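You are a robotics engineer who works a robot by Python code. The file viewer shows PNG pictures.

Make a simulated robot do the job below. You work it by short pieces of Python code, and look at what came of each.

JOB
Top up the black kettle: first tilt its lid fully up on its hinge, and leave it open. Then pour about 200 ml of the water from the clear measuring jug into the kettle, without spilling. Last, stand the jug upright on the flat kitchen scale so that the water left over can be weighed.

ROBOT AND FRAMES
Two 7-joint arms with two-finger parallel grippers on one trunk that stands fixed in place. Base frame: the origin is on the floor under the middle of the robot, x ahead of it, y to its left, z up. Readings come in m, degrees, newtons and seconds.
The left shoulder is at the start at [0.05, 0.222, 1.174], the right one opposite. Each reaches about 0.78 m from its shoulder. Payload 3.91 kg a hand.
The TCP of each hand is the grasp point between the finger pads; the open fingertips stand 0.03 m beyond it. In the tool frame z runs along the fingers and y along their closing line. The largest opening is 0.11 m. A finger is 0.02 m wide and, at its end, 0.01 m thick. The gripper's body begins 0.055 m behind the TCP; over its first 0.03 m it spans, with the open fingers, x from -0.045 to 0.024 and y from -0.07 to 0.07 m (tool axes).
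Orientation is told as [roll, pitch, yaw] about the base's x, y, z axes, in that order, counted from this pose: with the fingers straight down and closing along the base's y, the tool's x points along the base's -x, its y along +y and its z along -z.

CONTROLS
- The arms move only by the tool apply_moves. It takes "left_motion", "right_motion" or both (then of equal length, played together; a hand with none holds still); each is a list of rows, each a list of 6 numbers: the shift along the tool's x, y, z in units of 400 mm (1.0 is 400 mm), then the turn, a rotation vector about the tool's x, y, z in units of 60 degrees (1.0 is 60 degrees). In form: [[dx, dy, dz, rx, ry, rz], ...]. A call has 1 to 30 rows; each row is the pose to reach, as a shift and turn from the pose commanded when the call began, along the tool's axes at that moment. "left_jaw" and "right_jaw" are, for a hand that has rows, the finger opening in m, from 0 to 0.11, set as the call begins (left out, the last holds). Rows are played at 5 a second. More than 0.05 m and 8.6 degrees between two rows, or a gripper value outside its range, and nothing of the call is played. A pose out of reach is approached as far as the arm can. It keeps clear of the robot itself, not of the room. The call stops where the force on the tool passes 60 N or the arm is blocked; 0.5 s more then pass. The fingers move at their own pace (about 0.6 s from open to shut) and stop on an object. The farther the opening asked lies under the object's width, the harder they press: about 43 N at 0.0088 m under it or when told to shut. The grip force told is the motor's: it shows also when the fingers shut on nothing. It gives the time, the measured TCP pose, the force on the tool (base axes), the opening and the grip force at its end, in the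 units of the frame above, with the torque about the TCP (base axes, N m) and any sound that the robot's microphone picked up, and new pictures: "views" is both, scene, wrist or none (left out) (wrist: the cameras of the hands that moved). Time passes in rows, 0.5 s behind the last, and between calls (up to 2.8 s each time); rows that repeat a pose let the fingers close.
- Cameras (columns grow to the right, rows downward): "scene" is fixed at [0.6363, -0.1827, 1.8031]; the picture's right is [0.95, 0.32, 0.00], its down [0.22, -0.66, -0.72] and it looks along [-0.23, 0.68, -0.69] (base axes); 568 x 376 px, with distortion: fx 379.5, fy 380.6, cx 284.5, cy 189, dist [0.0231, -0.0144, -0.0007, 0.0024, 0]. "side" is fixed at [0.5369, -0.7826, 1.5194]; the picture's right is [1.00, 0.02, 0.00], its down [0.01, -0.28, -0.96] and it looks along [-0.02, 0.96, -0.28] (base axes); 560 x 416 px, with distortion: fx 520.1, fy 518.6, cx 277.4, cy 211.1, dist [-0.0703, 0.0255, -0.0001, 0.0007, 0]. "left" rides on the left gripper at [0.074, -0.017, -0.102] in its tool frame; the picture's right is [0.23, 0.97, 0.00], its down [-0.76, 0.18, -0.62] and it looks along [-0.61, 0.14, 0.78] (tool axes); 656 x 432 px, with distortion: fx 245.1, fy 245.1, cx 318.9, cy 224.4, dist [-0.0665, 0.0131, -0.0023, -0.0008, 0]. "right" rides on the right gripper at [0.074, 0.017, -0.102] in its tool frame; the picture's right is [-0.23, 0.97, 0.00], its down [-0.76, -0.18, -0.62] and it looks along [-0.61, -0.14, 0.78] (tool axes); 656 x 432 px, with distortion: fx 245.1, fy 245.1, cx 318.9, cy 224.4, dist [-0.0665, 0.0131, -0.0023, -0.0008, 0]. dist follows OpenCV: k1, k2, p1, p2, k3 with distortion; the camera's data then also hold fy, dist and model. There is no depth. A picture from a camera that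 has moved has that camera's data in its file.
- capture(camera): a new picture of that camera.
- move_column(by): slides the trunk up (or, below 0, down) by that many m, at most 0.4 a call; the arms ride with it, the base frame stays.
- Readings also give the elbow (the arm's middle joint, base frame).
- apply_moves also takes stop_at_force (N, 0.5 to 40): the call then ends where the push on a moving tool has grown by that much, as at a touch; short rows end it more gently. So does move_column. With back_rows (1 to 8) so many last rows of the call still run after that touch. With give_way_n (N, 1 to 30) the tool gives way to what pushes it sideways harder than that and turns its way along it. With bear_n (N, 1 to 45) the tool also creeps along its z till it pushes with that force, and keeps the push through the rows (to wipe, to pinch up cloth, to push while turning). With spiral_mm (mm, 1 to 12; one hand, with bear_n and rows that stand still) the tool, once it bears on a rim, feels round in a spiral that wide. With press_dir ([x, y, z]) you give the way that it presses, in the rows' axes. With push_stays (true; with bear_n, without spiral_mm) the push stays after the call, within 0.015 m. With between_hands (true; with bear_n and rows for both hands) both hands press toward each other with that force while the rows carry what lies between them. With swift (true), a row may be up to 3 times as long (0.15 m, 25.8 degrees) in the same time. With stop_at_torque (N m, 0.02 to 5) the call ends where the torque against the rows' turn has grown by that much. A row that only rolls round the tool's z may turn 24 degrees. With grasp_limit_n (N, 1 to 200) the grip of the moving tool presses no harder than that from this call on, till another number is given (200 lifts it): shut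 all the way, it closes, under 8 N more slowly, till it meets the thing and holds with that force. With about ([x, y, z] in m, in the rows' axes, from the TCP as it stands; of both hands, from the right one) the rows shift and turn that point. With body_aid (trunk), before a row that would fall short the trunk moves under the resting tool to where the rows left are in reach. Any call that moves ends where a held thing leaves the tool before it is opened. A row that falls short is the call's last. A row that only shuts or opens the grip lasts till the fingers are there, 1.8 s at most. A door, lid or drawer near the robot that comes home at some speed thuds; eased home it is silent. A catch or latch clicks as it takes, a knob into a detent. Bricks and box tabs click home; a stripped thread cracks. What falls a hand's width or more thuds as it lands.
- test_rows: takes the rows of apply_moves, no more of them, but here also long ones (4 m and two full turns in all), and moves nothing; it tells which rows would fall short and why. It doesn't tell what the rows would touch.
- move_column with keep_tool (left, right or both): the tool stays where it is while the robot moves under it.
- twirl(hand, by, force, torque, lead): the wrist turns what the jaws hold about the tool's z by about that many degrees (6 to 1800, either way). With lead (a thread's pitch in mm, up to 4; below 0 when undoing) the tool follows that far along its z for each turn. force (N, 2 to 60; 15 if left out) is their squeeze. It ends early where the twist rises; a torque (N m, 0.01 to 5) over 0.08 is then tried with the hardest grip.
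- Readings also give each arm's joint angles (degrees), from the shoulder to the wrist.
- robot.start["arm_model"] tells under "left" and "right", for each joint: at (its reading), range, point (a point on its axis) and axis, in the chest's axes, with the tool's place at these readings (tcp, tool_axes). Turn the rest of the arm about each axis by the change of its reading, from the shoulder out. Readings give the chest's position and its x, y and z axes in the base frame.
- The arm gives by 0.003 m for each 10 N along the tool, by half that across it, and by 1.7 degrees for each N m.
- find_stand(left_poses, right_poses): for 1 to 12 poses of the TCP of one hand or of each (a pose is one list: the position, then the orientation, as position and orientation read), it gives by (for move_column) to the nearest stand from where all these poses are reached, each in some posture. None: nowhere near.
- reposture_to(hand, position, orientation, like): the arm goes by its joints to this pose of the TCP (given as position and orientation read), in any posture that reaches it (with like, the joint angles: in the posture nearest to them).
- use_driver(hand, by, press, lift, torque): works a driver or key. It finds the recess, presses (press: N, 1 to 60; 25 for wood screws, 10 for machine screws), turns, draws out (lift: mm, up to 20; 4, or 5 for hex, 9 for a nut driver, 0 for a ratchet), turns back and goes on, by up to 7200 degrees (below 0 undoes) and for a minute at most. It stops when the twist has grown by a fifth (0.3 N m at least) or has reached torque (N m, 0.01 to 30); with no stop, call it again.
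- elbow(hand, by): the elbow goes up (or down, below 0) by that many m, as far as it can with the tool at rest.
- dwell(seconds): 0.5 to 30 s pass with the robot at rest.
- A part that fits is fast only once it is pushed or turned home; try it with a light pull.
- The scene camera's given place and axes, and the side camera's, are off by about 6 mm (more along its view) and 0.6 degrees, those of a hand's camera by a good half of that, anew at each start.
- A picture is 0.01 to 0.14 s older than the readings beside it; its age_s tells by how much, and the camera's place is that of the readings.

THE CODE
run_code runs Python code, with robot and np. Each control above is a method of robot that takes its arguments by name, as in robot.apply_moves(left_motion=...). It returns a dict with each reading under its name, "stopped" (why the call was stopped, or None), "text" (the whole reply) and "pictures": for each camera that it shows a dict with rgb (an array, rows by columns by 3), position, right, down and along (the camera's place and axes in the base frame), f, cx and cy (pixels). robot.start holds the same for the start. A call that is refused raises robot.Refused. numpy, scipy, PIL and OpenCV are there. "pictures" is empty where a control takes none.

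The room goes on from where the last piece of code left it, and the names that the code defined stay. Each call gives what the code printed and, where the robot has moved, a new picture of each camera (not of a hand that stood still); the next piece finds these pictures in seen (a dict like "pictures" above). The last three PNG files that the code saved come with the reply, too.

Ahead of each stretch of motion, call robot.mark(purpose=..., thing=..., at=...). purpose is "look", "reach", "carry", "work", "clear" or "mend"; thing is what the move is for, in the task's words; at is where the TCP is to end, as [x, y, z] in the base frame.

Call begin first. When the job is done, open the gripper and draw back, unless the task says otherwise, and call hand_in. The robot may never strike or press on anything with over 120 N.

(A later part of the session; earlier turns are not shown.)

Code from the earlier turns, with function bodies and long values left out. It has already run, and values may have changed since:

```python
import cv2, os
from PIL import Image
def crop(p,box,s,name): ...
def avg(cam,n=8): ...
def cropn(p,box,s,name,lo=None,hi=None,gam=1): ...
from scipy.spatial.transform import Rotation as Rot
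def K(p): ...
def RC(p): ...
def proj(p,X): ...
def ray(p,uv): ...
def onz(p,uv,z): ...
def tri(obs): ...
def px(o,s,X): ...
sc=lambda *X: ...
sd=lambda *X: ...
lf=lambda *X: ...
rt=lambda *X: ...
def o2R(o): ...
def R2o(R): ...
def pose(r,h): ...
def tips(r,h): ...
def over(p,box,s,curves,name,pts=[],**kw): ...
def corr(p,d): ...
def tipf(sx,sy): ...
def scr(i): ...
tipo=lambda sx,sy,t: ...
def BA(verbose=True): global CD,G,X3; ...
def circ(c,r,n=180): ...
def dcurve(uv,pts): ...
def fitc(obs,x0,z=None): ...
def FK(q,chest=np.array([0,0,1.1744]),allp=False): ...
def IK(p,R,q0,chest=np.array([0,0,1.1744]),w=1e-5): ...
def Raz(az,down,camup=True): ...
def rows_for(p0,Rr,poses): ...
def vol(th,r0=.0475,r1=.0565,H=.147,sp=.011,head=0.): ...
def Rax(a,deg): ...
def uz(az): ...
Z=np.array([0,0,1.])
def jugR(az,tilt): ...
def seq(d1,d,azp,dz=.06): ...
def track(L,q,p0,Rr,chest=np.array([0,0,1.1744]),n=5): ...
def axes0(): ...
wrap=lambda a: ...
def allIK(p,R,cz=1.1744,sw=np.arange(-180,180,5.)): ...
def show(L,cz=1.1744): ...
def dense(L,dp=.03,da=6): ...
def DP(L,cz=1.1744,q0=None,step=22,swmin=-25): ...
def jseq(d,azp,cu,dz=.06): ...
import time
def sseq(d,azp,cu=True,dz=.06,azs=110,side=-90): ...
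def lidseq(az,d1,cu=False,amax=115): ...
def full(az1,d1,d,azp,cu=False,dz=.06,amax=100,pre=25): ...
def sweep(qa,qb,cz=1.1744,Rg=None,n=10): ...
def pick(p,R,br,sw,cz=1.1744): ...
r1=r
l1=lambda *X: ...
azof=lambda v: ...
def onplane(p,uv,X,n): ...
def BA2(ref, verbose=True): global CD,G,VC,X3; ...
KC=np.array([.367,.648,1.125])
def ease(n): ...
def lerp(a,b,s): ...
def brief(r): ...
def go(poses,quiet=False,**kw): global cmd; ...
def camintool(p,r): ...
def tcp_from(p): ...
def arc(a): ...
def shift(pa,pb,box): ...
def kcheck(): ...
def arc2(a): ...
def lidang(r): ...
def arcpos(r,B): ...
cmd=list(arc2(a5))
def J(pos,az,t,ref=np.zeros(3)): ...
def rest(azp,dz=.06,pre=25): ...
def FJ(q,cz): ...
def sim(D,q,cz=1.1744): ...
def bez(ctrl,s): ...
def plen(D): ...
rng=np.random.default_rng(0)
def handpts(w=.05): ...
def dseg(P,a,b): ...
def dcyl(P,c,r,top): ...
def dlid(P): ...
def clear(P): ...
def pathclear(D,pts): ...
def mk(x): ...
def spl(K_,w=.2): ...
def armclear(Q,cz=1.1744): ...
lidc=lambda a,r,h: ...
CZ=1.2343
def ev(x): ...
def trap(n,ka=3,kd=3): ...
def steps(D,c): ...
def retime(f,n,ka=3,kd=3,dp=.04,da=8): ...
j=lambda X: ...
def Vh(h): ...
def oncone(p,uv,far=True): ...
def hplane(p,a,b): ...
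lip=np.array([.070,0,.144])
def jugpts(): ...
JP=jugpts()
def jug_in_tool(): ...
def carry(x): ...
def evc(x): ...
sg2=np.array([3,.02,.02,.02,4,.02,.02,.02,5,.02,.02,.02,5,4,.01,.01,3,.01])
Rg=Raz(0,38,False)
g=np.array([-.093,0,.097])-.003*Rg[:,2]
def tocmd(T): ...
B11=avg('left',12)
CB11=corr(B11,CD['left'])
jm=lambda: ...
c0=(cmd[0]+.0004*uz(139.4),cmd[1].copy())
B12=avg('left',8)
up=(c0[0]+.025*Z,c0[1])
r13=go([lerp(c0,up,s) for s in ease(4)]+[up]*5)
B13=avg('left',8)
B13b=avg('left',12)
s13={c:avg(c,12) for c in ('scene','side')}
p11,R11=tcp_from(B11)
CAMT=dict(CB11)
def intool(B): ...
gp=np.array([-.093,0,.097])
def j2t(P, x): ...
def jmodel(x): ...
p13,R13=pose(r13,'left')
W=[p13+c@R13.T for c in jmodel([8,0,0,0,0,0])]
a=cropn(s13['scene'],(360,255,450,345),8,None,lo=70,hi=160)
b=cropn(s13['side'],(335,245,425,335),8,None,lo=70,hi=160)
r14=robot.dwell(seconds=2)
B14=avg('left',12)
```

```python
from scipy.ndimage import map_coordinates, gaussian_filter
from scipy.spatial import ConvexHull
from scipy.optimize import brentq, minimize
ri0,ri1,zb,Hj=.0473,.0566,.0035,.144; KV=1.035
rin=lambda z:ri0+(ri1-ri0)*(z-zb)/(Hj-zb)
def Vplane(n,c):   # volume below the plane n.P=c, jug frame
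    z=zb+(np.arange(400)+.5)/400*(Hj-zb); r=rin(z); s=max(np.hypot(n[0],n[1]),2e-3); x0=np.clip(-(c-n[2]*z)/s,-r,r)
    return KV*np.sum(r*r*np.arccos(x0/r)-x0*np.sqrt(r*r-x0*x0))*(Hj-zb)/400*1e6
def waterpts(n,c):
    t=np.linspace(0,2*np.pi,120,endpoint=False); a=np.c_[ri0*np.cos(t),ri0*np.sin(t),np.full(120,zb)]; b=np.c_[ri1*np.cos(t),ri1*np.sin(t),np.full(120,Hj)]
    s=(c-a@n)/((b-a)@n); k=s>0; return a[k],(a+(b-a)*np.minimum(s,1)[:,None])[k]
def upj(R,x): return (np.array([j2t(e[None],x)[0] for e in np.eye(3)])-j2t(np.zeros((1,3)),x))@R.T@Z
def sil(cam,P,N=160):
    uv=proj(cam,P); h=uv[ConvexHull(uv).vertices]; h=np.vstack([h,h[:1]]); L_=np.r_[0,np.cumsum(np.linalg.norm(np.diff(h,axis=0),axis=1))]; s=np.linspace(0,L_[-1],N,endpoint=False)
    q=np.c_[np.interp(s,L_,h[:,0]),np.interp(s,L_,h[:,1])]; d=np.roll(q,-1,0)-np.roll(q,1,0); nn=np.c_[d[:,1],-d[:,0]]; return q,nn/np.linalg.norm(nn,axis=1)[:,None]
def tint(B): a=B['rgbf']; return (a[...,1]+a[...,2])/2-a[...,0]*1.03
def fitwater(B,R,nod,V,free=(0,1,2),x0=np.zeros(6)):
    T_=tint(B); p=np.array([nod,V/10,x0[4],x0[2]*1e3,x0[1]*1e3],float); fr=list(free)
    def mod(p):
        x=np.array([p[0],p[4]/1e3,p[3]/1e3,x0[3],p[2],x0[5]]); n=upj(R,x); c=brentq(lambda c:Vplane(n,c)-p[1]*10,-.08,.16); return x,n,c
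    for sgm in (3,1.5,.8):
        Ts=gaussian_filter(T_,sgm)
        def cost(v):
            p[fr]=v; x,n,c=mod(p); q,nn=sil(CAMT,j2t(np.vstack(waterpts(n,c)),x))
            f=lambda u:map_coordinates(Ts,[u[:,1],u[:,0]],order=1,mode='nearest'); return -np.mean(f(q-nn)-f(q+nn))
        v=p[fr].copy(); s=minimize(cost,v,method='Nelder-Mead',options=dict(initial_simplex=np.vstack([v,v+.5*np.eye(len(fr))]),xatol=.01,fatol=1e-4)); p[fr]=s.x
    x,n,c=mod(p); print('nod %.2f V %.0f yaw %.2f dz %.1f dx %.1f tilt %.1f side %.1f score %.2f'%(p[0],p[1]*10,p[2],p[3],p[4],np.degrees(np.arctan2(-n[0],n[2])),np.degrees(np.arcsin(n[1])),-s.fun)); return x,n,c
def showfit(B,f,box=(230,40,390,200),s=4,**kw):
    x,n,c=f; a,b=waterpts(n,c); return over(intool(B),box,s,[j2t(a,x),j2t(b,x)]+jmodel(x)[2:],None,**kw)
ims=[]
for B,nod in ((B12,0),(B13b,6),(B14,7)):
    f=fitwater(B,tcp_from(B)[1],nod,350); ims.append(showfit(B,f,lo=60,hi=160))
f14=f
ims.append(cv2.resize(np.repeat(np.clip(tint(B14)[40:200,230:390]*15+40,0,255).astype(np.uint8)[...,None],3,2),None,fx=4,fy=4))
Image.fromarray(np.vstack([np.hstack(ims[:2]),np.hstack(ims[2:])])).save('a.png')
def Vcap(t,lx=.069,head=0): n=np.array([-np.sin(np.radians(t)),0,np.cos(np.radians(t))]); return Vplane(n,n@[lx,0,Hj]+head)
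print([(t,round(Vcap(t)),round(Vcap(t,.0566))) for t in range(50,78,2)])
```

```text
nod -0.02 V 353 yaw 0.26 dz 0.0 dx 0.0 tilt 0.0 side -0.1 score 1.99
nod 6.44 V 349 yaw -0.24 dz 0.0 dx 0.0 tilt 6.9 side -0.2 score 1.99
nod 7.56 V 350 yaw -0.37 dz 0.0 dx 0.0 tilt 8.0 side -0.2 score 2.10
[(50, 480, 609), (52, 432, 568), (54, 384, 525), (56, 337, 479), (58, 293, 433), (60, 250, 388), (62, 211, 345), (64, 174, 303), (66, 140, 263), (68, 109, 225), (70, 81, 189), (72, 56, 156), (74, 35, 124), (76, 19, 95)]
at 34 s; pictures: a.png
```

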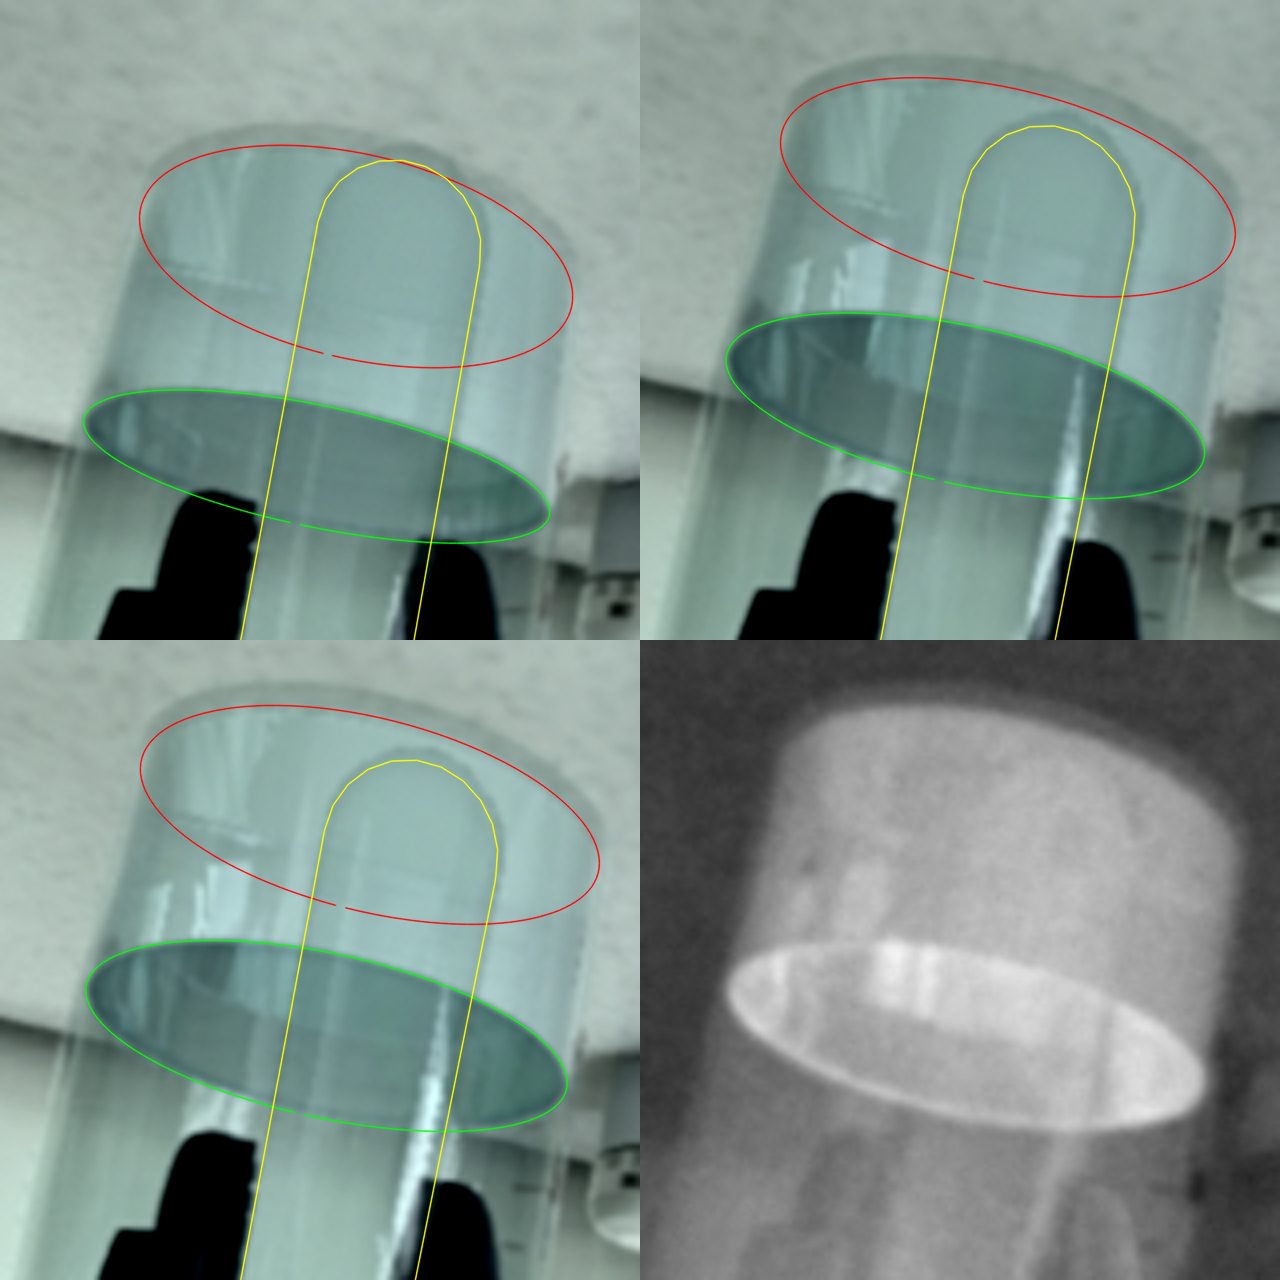

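```python
def Jn(pos,az,t,ref=np.zeros(3),x=None):
    x=XH if x is None else x
    o=j2t(np.zeros((1,3)),x)[0]; M=(j2t(np.eye(3),x)-o).T      # jug axes in the tool frame
    R=jugR(az,t)@M.T; return (pos-R@(o+M@ref),R)
XH=np.array([10.,0,0,0,-.3,0]); q14=np.array(r14['left_joint angles']); st=(cmd[0].copy(),cmd[1].copy())
PT=np.vstack([j2t(JP,[n_,0,0,0,0,0]) for n_ in (7,18)]+[handpts(.022)]); PN=j2t(JP,XH)
def LPof(azp): return KC-.02*uz(azp)+.006*uz(azp+90)+.03*Z
def carry(x):
    azp=x[0]; LP=LPof(azp)
    return spl([st,(st[0]+[-.012,.004,.045],st[1]),Jn(x[1:4],x[4],15),Jn(x[5:8],x[8],16),Jn(x[9:12],x[12],np.clip(x[13],15,35)),Jn(LP-x[14]*uz(azp)+x[15]*Z+x[17]*uz(azp+90),azp,np.clip(x[16],20,40),lip),Jn(LP+.035*Z-.005*uz(azp),azp,45,lip)]),LP
def evc(x):
    f,LP=carry(x); D=[f(s) for s in np.linspace(0,1,34)]+[Jn(LP,x[0],t,lip) for t in (54,60,65,70)]
    Q,E,M=sim(D,q14,CZ); l,a=plen(D); cl=pathclear(D[4:34:2]+[D[33]],PT); cp=pathclear(D[34:],PN)
    Y=np.array([np.r_[p,.2*Rot.from_matrix(R@D[17][1].T).as_rotvec()] for p,R in D[:34]]); acc=(np.diff(Y,2,axis=0)**2).sum()
    cost=l+a*.003+100*acc+20*max(0,E[1:].max()-.001)+.002*np.maximum(0,7-M).sum()+.03*max(0,6-M.min())+10*max(0,.035-min(v for k_,v in cl.items() if k_ not in('kettle','kspout')))+10*max(0,.018-cl['kettle'])+20*max(0,.022-cp['lid'])+.01*max(0,np.abs(np.diff(Q[:34],axis=0)).max()-10)
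    return cost,l,a,M.min(),Q,(cl,cp),D
x=np.array([5,.60,.39,1.04,40,.43,.44,1.11,15,.25,.54,1.15,7,20,.02,.075,32,-.01])
bc=evc(x); print(bc[:4],bc[5]); t0=time.time(); k=0
while time.time()-t0<52:
    y=x+sg2*rng.normal(size=len(x))*(rng.random(len(x))<.3)*rng.choice([.2,.5,1]); e=evc(y); k+=1
    if e[0]<bc[0]: x,bc=y,e
xc=x.copy(); print(k,x,bc[:4],bc[5]); print(bc[4][::2].round(),bc[4][-1].round())
print(robot.test_rows(left_motion=rows_for(*cmd,bc[6][1::2]))['text'][:200])
```

```text
(np.float64(1.4922834333070618), np.float64(0.8575772972189394), np.float64(96.3843298473288), np.float64(0.023024864182303872)) ({'kettle': 0.037, 'kspout': 0.054, 'khandle': 0.062, 'lid': 0.028, 'mug': 0.105, 'scale': 0.076, 'bowl': 0.115, 'timer': 0.081}, {'kettle': 0.016, 'kspout': 0.034, 'khandle': 0.079, 'lid': 0.024, 'mug': 0.183, 'scale': 0.3, 'bowl': 0.255, 'timer': 0.409})
1928 [ 6.722   0.6233  0.3677  1.037  39.8229  0.401   0.4437  1.1146 20.2187  0.2277  0.5509  1.1605 11.5441 21.7327  0.0112  0.0677 36.2326 -0.0237] (np.float64(1.383539914376596), np.float64(0.8479368529465389), np.float64(92.66997633813456), np.float64(0.017321352960578906)) ({'kettle': 0.037, 'kspout': 0.054, 'khandle': 0.066, 'lid': 0.035, 'mug': 0.102, 'scale': 0.076, 'bowl': 0.131, 'timer': 0.086}, {'kettle': 0.016, 'kspout': 0.035, 'khandle': 0.079, 'lid': 0.023, 'mug': 0.179, 'scale': 0.298, 'bowl': 0.255, 'timer': 0.409})
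[[  74.   12.  -65.   41.   13.  -79.   81.]
 [  76.   16.  -64.   52.   15.  -87.   78.]
 [  76.   24.  -62.   67.   18.  -94.   76.]
 [  74.   33.  -58.   82.   23. -100.   73.]
 [  72.   43.  -54.   96.   29. -104.   70.]
 [  69.   52.  -50.  107.   37. -105.   68.]
 [  67.   61.  -45.  116.   45. -104.   66.]
 [  65.   71.  -39.  124.   54. -101.   64.]
 [  62.   84.  -34.  130.   64.  -94.   61.]
 [  62.  102.  -34.  134.   76.  -81.   57.]
 [  69.  118.  -40.  136.   87.  -71.   47.]
 [  79.  130.  -45.  136.   98.  -69.   32.]
 [  86.  137.  -47.  131.  107.  -72.   18.]
 [  88.  140.  -48.  123.  113.  -79.    5.]
 [  86.  138.  -47.  112.  115.  -86.   -5.]
 [  79.  132.  -46.   99.  114.  -93.  -14.]
 [  68.  125.  -41.   87.  111.  -99.  -20.]
 [  50.  117.  -31.   77.  106. -107.  -20.]
 [  20.  116.   -8.   63.  105. -115.  -23.]] [   5.  121.   -4.   55.  111. -115.  -28.]
every row is in reach
at 34 s; pictures: scene, side
```

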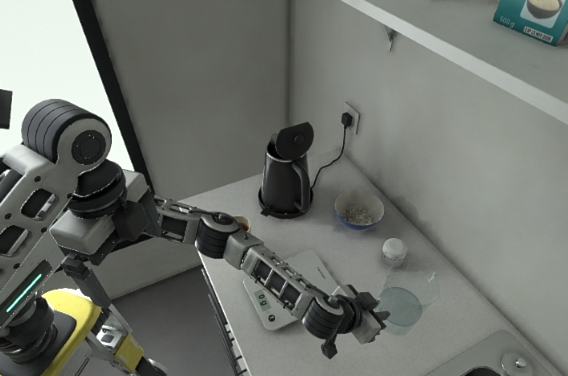

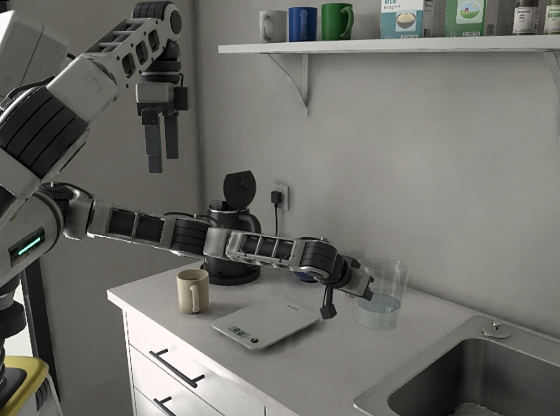

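```python
f,LP=carry(xc); azp=xc[0]
Dc=retime(lambda s:f(s*.975),30,ka=5,kd=7,dp=.035,da=6); print(steps(Dc,cmd))
tr=robot.test_rows(left_motion=rows_for(*cmd,Dc))['text']; print(tr)
def jugworld(p,R,x): return lambda P:p+j2t(np.atleast_2d(P),x)@R.T
print('end lip',jugworld(*Dc[-1],XH)(lip)-KC,np.degrees(np.arccos(upj(Dc[-1][1],XH)[2])))
if tr.startswith('every'):
    robot.mark(purpose='carry',thing='measuring jug',at=Dc[-1][0].tolist())
    r15=go(Dc)
    B15=avg('left',12); s15={c:avg(c,10) for c in ('scene','side')}
    f15=fitwater(B15,tcp_from(B15)[1],10,350); Image.fromarray(showfit(B15,f15,box=(200,10,440,290),lo=10,hi=160)).save('a.png')
```

```text
(np.float64(0.033160954220387), np.float64(4.8192407105046735))
every row is in reach
end lip [[-0.0271 -0.0081  0.0805]] 40.85950510699795
time: 40.0
left_position: [0.1861, 0.6226, 1.2824]
left_orientation: [0.6, -20.4, 6.3]
left_ft_force: [-0.4, -0.4, -5.3]
left_wrist_torque: [0.0, 0.21, 0.0]
left_opening: 0.0217
left_finger_force: 43.6
left_joint angles: [65.9, 123.9, -39.6, 85.5, 110.0, -100.9, -20.1]
left_elbow: [-0.0852, 0.4749, 1.3108]
left joints allow a turn about the tool's z of: [150.0, -210.0]
chest position: [0.0003, -0.0002, 1.2346]
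err mm [0.3 0.4 3. ] deg [ 0.35  0.79 -0.31] None
nod 10.13 V 341 yaw -0.46 dz 0.0 dx 0.0 tilt 41.4 side 0.5 score 2.22
at 40 s; pictures: scene, left, side, a.png
```

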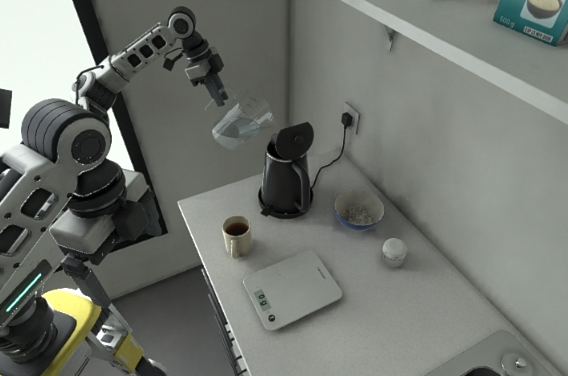

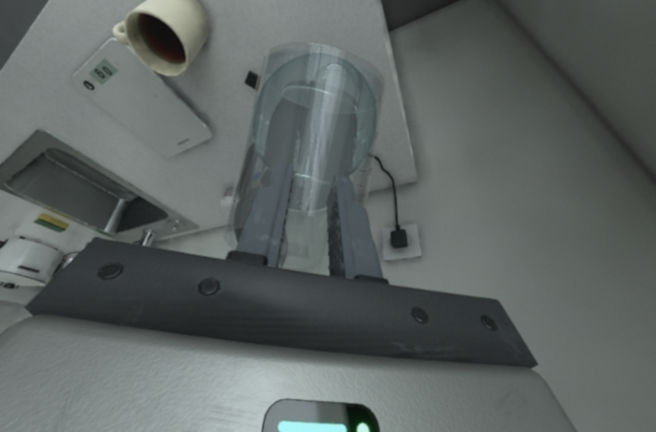

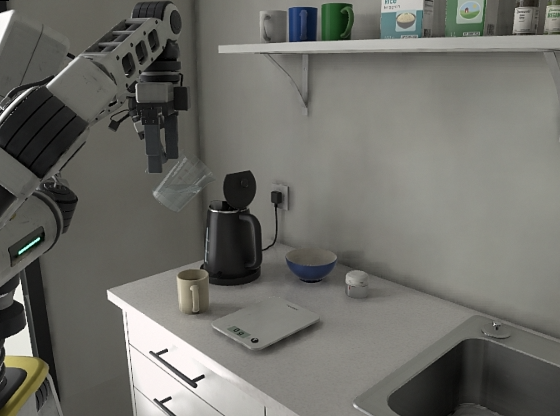

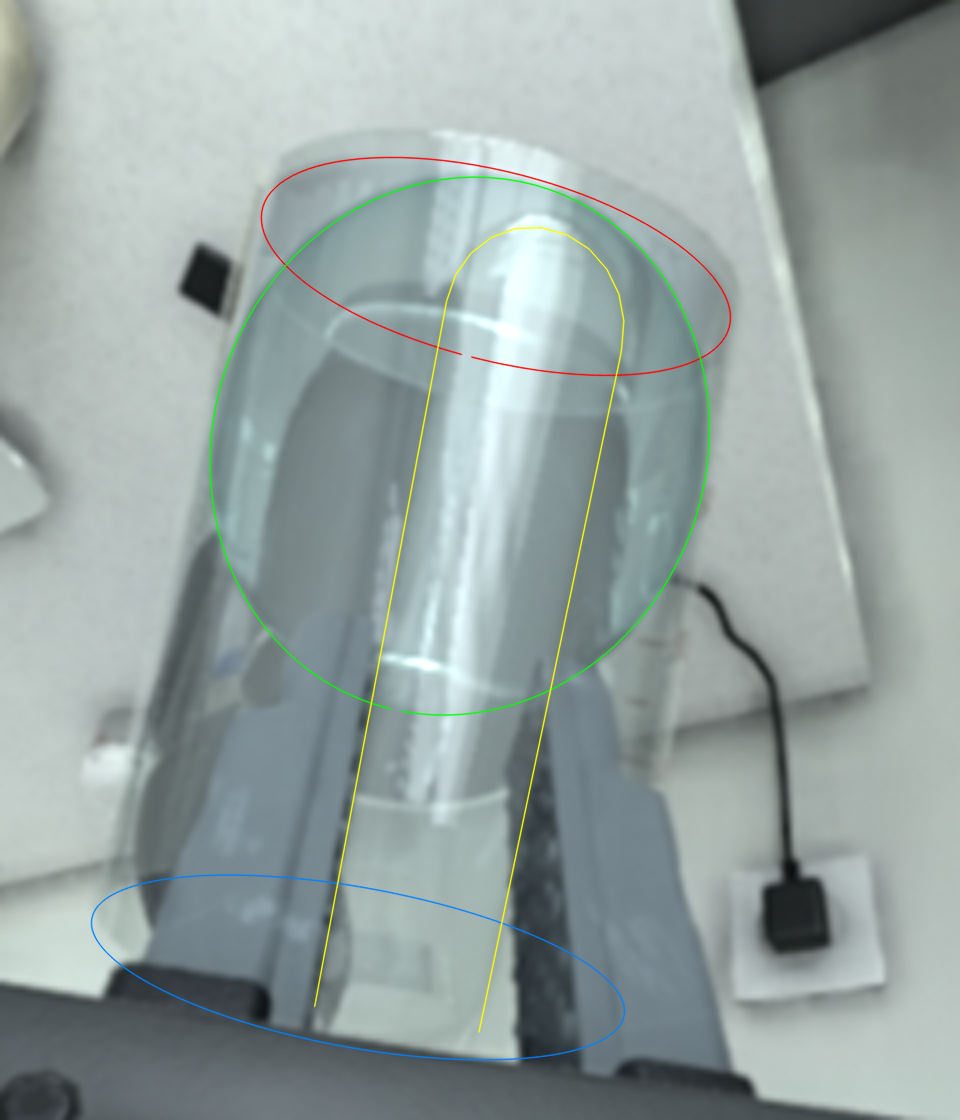

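```python
CDj=dict(CD); BA2(r1,False); CDk=dict(CD); CD=CDj
def tpose(r,B):
    p,R=pose(r,'left'); p2,R2=tcp_from(B); return (p+p2)/2,lerp((p,R),(p2,R2),.5)[1]
def viewpour(r,B,s,f,name='a.png'):
    p,R=tpose(r,B); x,n,c=f; W=jugworld(p,R,x)
    cur=[W(circ([0,0,0],.0485)),W(waterpts(n,c)[1]),W(circ([0,0,.144],.0586)),circ(KC,.057),lidc(80,.058,.001)]
    cs,cd_=corr(s['scene'],CDk['scene']),corr(s['side'],CDk['side'])
    t=[over(cs,(205,75,320,170),6,cur,None,pts=[W(lip)[0]],lo=10,hi=150),over(cd_,(147,135,262,230),6,cur,None,pts=[W(lip)[0]],lo=10,hi=150)]
    u=[cropn(cs,(205,75,320,170),6,None,lo=10,hi=150),cropn(cd_,(147,135,262,230),6,None,lo=10,hi=150)]
    Image.fromarray(np.vstack([np.hstack(t),np.hstack(u)])).save(name); print('lip-KC',W(lip)[0]-KC)
print(X3['knob'])
viewpour(r15,B15,s15,f15)
```

```text
rms 0.5517582526542758 2.4489976849112622
{'scene': array([-0.0017,  0.0053, -0.0014, -0.0006, -0.0058, -0.0041]), 'side': array([ 0.0027, -0.0021,  0.0016, -0.004 , -0.0006, -0.0018]), 'left': array([ 0.004 ,  0.0006,  0.0096,  0.007 , -0.0008,  0.0008]), 'right': array([-0.0002,  0.0008, -0.0044, -0.0017,  0.0034,  0.0025])} [ 0.0096  0.0298  0.0227 -0.063   0.0453  0.0249]
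[('left', 0.0), ('left', 26.1), ('right', 0.0)] [[-0.0002  0.      0.0009  0.0004 -0.0011  0.0016]
 [-0.0035  0.0006  0.0019  0.0023  0.0006  0.0032]
 [-0.0001  0.0021  0.0001  0.0011 -0.0014 -0.0009]]
[0.358  0.657  1.1487]
lip-KC [-0.027  -0.0082  0.0817]
at 40 s; pictures: a.png
```

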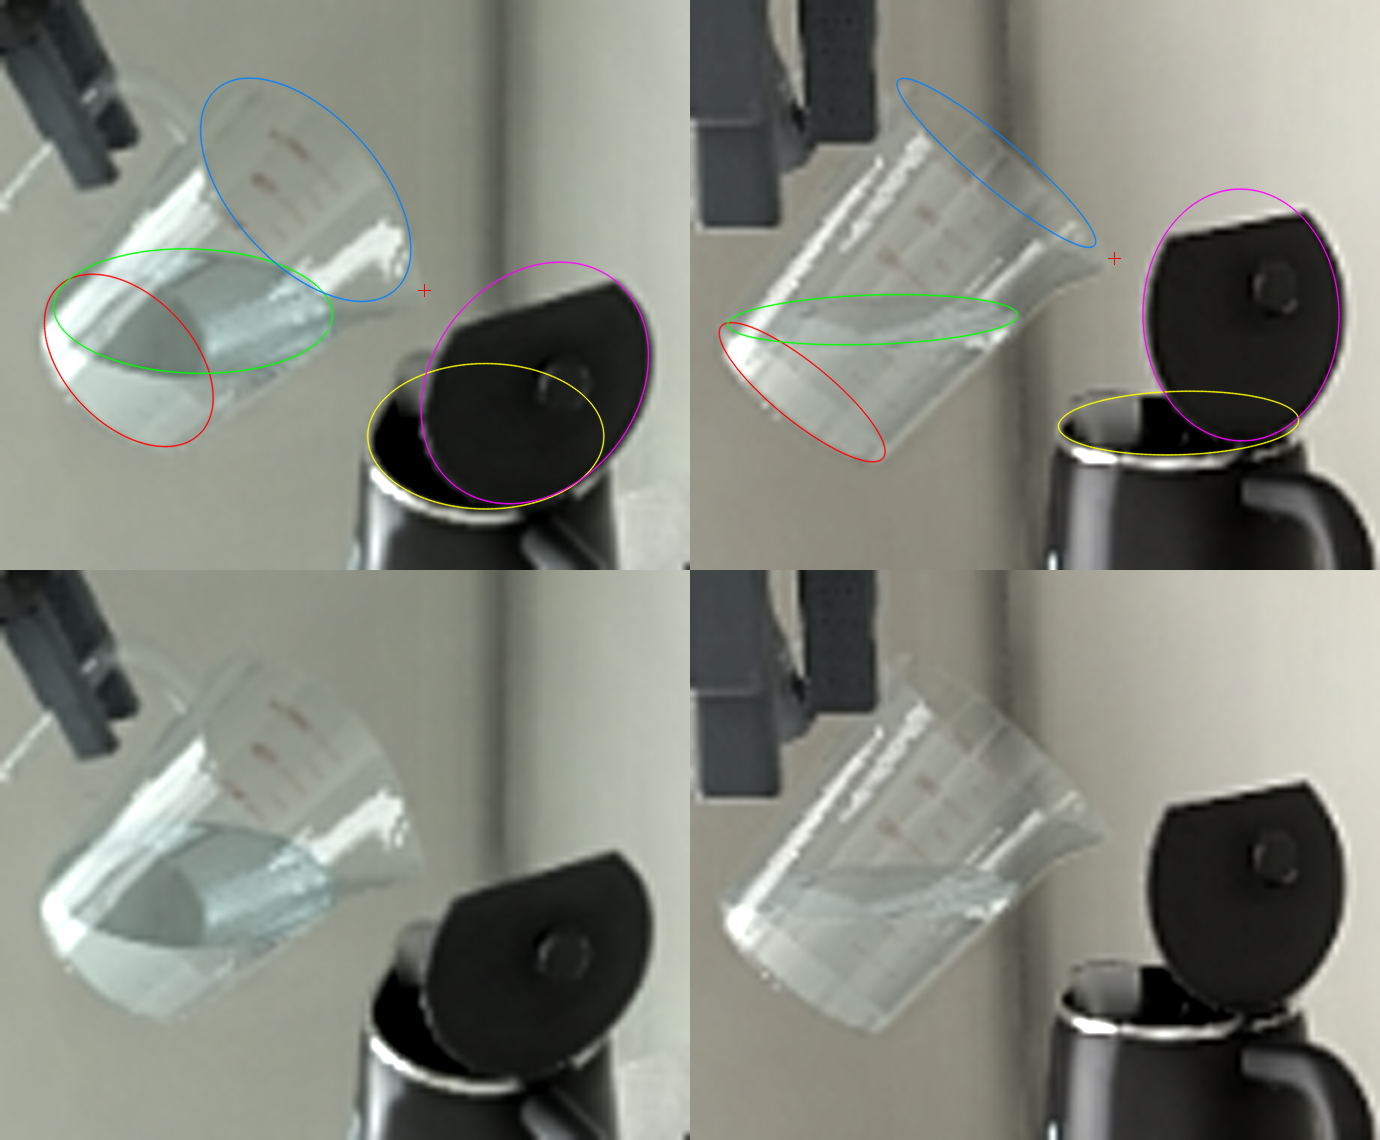

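```python
lip=np.array([.0685,0,.139]); XH=np.array([10.2,0,0,0,-.4,0])
def Vcap(t,l=(.068,0,.1395),head=0): n=np.array([-np.sin(np.radians(t)),0,np.cos(np.radians(t))]); return Vplane(n,n@l+head)
print([(t,round(Vcap(t))) for t in range(50,72,2)])
LP=KC-.02*uz(azp)+.006*uz(azp+90)+.028*Z
PP=lambda t:Jn(LP,azp,t-.5,lip)
c0=tuple(cmd); ss=[.06,.2,.42,.65,.84,.96]
Dp=[lerp(c0,PP(50.5),s) for s in ss]+[PP(t) for t in np.linspace(51.3,61.5,17)]+[PP(61.5)]*7
print(pathclear(Dp+[PP(72)],j2t(JP,XH)),steps(Dp,cmd)); tr=robot.test_rows(left_motion=rows_for(*cmd,Dp[:23]+[PP(66),PP(73)]))['text']; print(tr)
if tr.startswith('every'):
    robot.mark(purpose='work',thing='water from the measuring jug into the kettle',at=PP(65)[0].tolist())
    r16=robot.dwell(seconds=1.5); print(r16['left_mean force'])
    r17=go(Dp)
    B17=avg('left',8); s17={c:avg(c,8) for c in ('scene','side')}
    f17=fitwater(B17,tcp_from(B17)[1],10.2,350+100*(-r17['left_mean force'][2]-5.05),free=(1,2)); Image.fromarray(showfit(B17,f17,box=(200,10,440,290),lo=10,hi=160)).save('b.png')
    viewpour(r17,B17,s17,f17)
```

```text
[(50, 452), (52, 406), (54, 360), (56, 316), (58, 275), (60, 235), (62, 198), (64, 163), (66, 131), (68, 102), (70, 76)]
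{'kettle': 0.013, 'kspout': 0.031, 'khandle': 0.075, 'lid': 0.018, 'mug': 0.172, 'scale': 0.291, 'bowl': 0.25, 'timer': 0.404} (np.float64(0.00896140422071487), np.float64(2.05714976200064))
every row is in reach
[-0.06, -0.03, -4.9]
time: 47.9
left_position: [0.2331, 0.6379, 1.2783]
left_orientation: [0.6, -0.7, 6.5]
left_ft_force: [0.4, 0.1, -4.5]
left_mean force: [-0.13, -0.12, -4.63]
left_wrist_torque: [0.0, 0.08, 0.02]
left_opening: 0.0217
left_finger_force: 42.5
left_joint angles: [22.2, 124.3, -22.9, 67.3, 118.2, -103.3, -26.0]
left_elbow: [0.005, 0.4754, 1.3924]
left joints allow a turn about the tool's z of: [150.0, -220.0]
chest position: [0.0004, -0.0001, 1.2344]
err mm [ 1.  -0.2  1.4] deg [ 0.23  0.53 -0.46] None
nod 10.20 V 266 yaw -0.55 dz 0.0 dx 0.0 tilt 61.4 side 0.3 score 1.61
lip-KC [-0.0203  0.0034  0.0288]
at 55 s; pictures: scene, left, side, b.png, a.png
```

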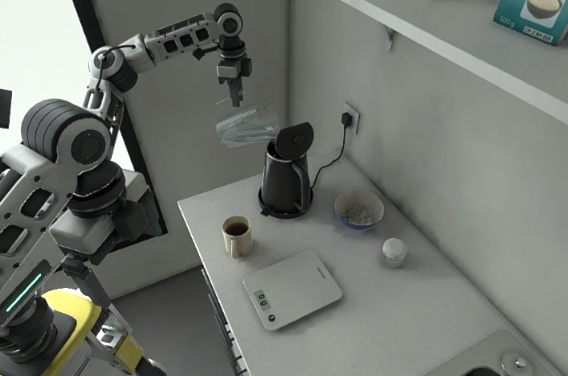

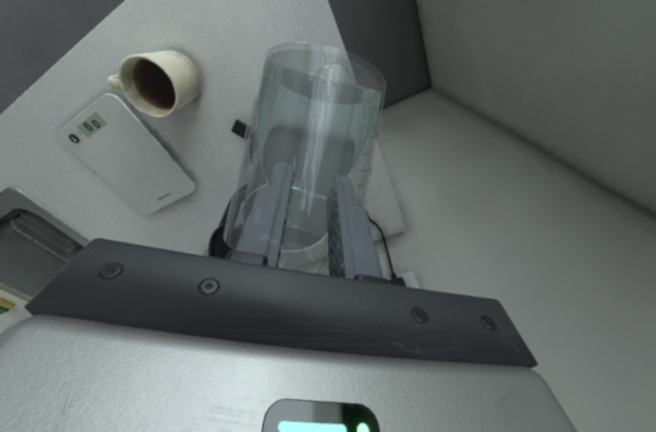

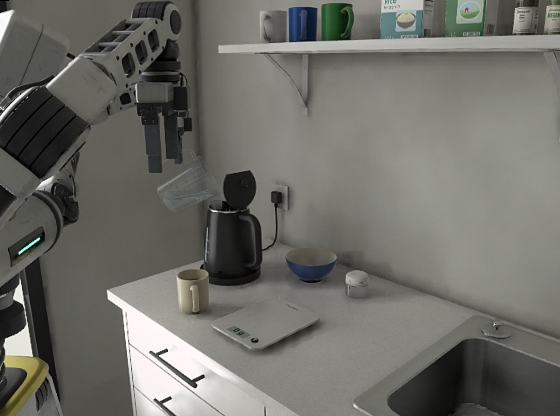

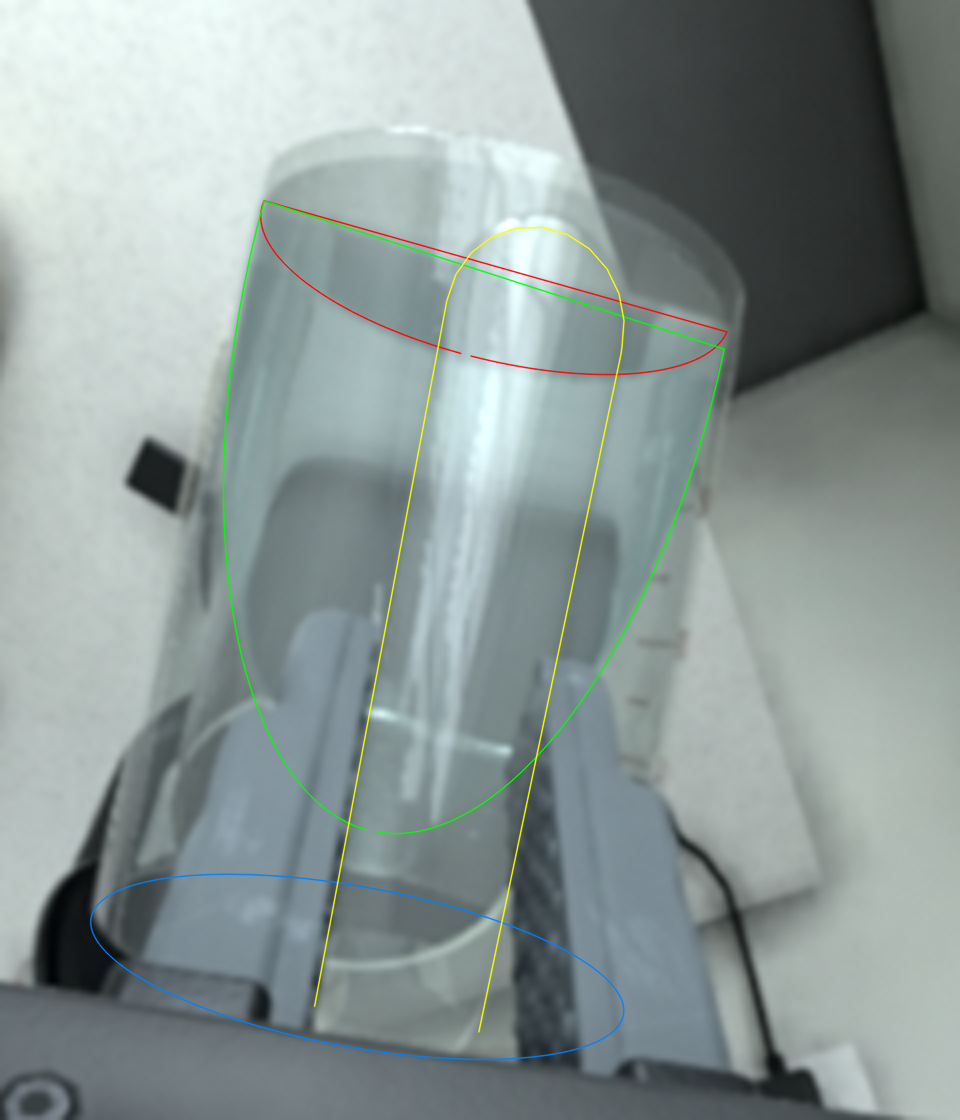

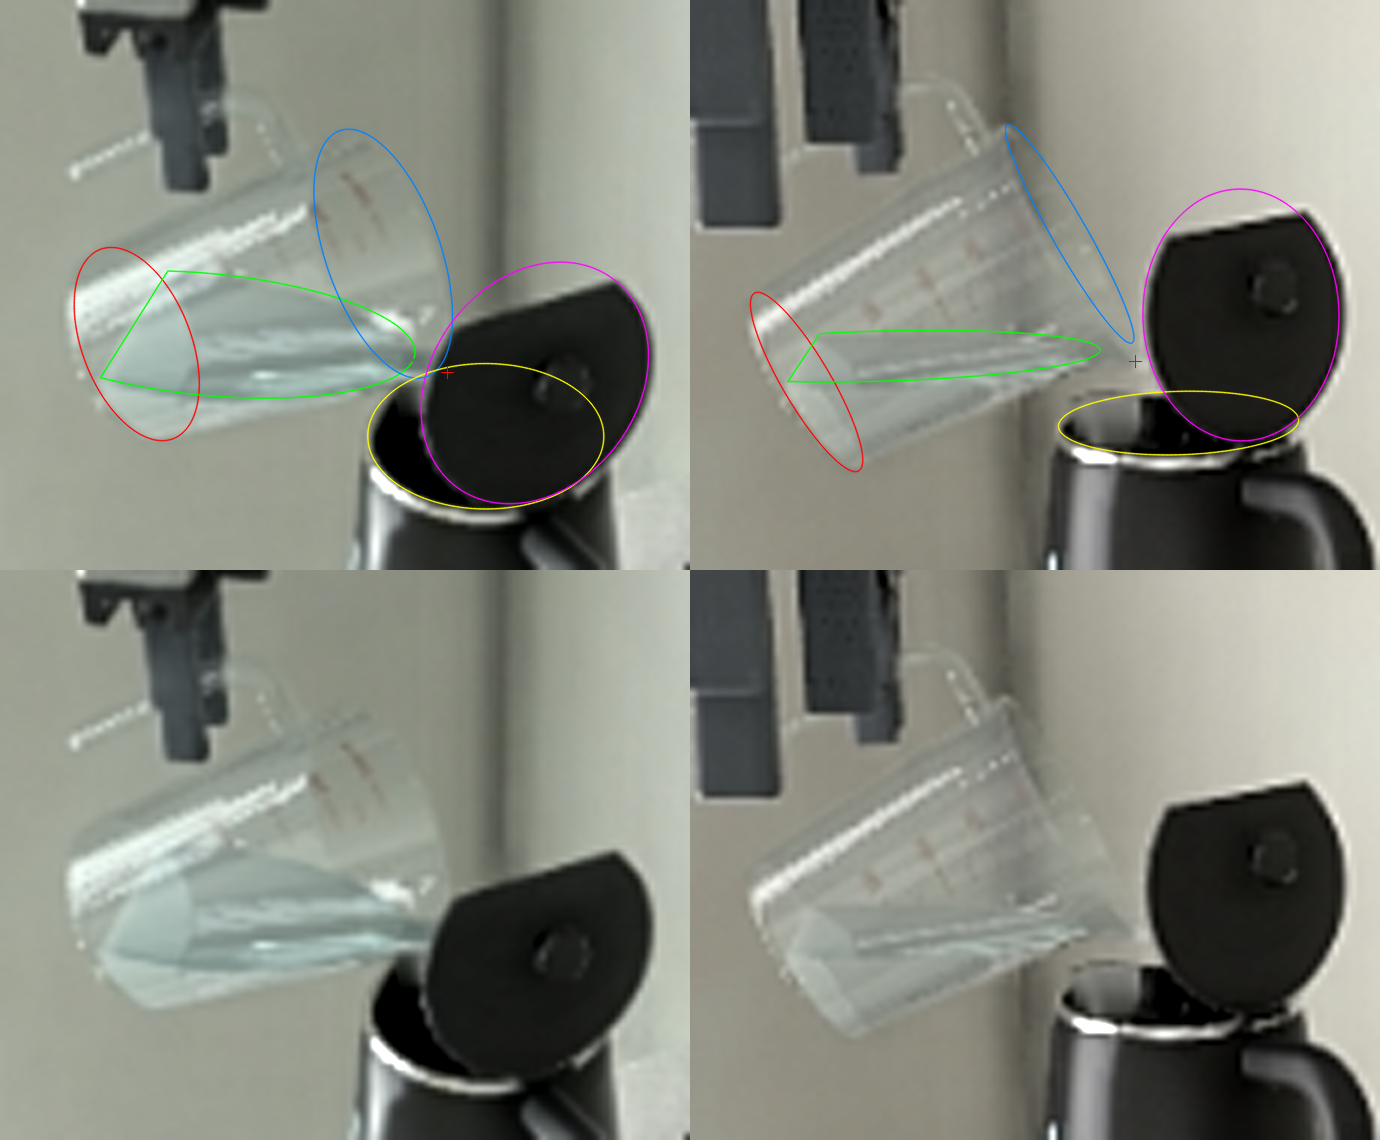

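```python
def waterpts(n,c):
    t=np.linspace(-np.pi,np.pi,721); a=np.c_[ri0*np.cos(t),ri0*np.sin(t),np.full(721,zb)]; b=np.c_[ri1*np.cos(t),ri1*np.sin(t),np.full(721,Hj)]
    s=(c-a@n)/((b-a)@n); k=s>0; w=(a+(b-a)*np.minimum(s,1)[:,None])[k]; return a[k],np.vstack([w,w[:1]])
B18=avg('left',12); s18={c:avg(c,16) for c in ('scene','side')}
print('nod change px',shift(B15,B18,(300,55,350,75)))
p18,R18=tpose(r17,B18)
f18=fitwater(B18,R18,10.3,275,free=(1,2))
def tintimg(p,box,s,k=15,o=40): q=dict(p); q['rgbf']=np.repeat((tint(p)*k+o)[...,None],3,2); return q
def levels(R,x,Vs):
    n=upj(R,x); return [waterpts(n,brentq(lambda c:Vplane(n,c)-V,-.08,.16))[1] for V in Vs]
def viewlev(B,s,p,R,x,Vs):
    Lv=levels(R,x,Vs); box=(235,35,395,235)
    a=over(tintimg(intool(B),box,4),box,4,[j2t(l,x) for l in Lv],None,lo=0,hi=255); b=cropn(tintimg(intool(B),box,4),box,4,None,lo=0,hi=255)
    Image.fromarray(np.hstack([a,b])).save('a.png')
    W=jugworld(p,R,x); cur=[W(l) for l in Lv]+[W(circ([0,0,zb],ri0))]
    cs,cd_=corr(s['scene'],CDk['scene']),corr(s['side'],CDk['side']); b1,b2=(212,105,282,155),(152,170,222,220)
    t=[over(tintimg(cs,b1,9),b1,10,cur,None),over(tintimg(cd_,b2,9),b2,10,cur,None)]; u=[cropn(tintimg(cs,b1,9),b1,10,None),cropn(tintimg(cd_,b2,9),b2,10,None)]
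    Image.fromarray(np.vstack([np.hstack(t),np.hstack(u)])).save('b.png')
viewlev(B18,s18,p18,R18,f18[0],(240,275,310))
```

```text
nod change px [0.1412 0.628 ]
nod 10.30 V 228 yaw -0.60 dz 0.0 dx 0.0 tilt 61.6 side 0.2 score 1.74
at 69 s; pictures: a.png, b.png
```

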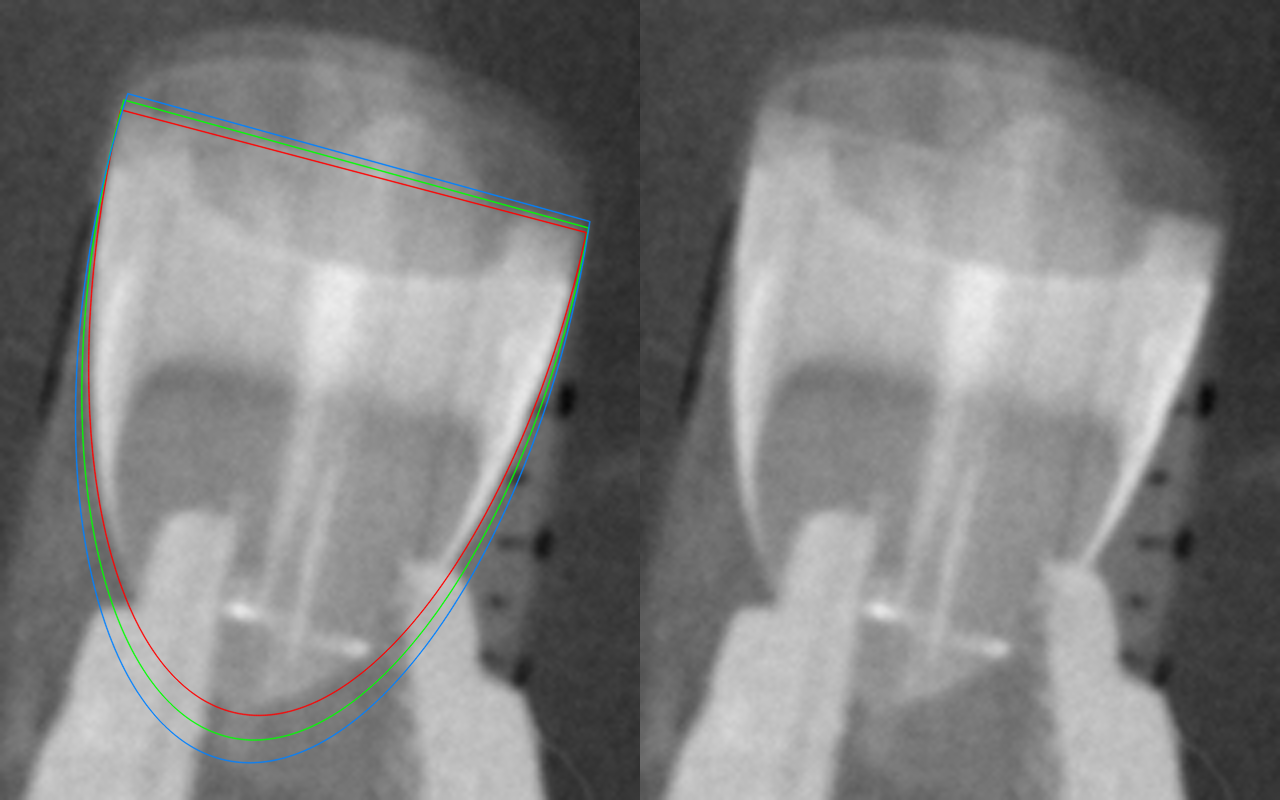

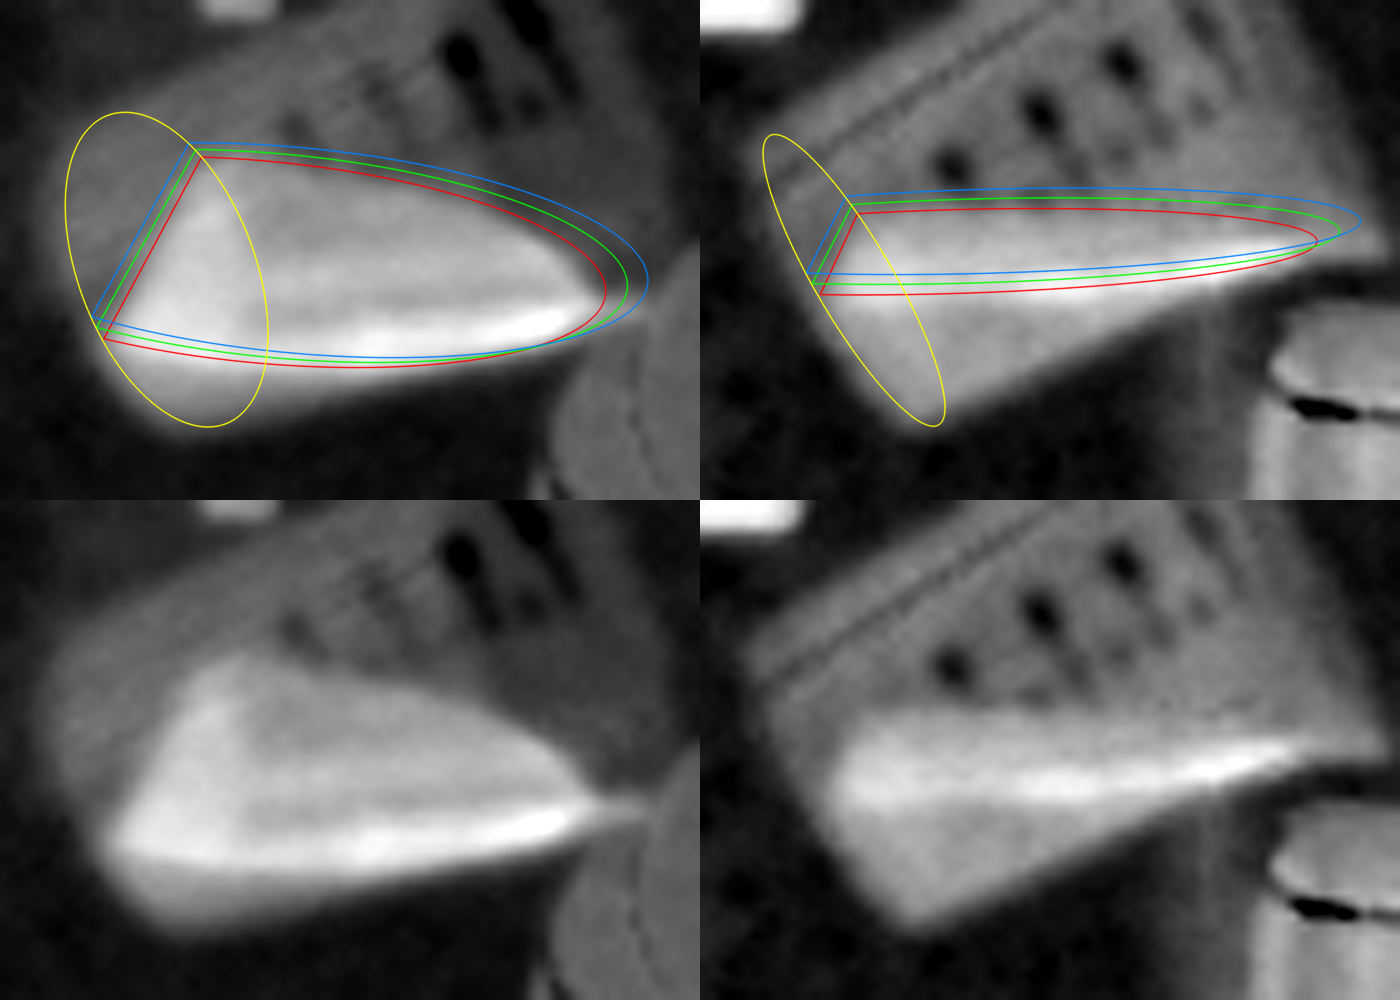

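```python
r19=robot.dwell(seconds=1.5); print(r19['time'],r19['left_mean force'])
B19=avg('left',3); f19=fitwater(B19,R18,10.1,220,free=(1,2))
for B,v in ((B17,266),(B18,228)): fitwater(B,R18,10.1,v,free=(1,2))
a=cropn(s18['scene'],(190,110,320,240),5,None,lo=10,hi=170); b=cropn(s18['side'],(140,160,270,290),5,None,lo=10,hi=170)
def dimg(p,q,box): d=dict(p); d['rgbf']=(p['rgbf']-q['rgbf'])*6+128; return cropn(d,box,5,None,lo=0,hi=255)
Image.fromarray(np.vstack([np.hstack([a,b]),np.hstack([dimg(s18['scene'],s15['scene'],(190,110,320,240)),dimg(s18['side'],s15['side'],(140,160,270,290))])])).save('a.png')
```

```text
70.2 [-0.01, -0.12, -4.02]
nod 10.10 V 218 yaw -0.57 dz 0.0 dx 0.0 tilt 61.4 side 0.2 score 1.74
nod 10.10 V 258 yaw -0.60 dz 0.0 dx 0.0 tilt 61.4 side 0.2 score 1.64
nod 10.10 V 226 yaw -0.59 dz 0.0 dx 0.0 tilt 61.4 side 0.2 score 1.71
at 70 s; pictures: scene, side, a.png
```

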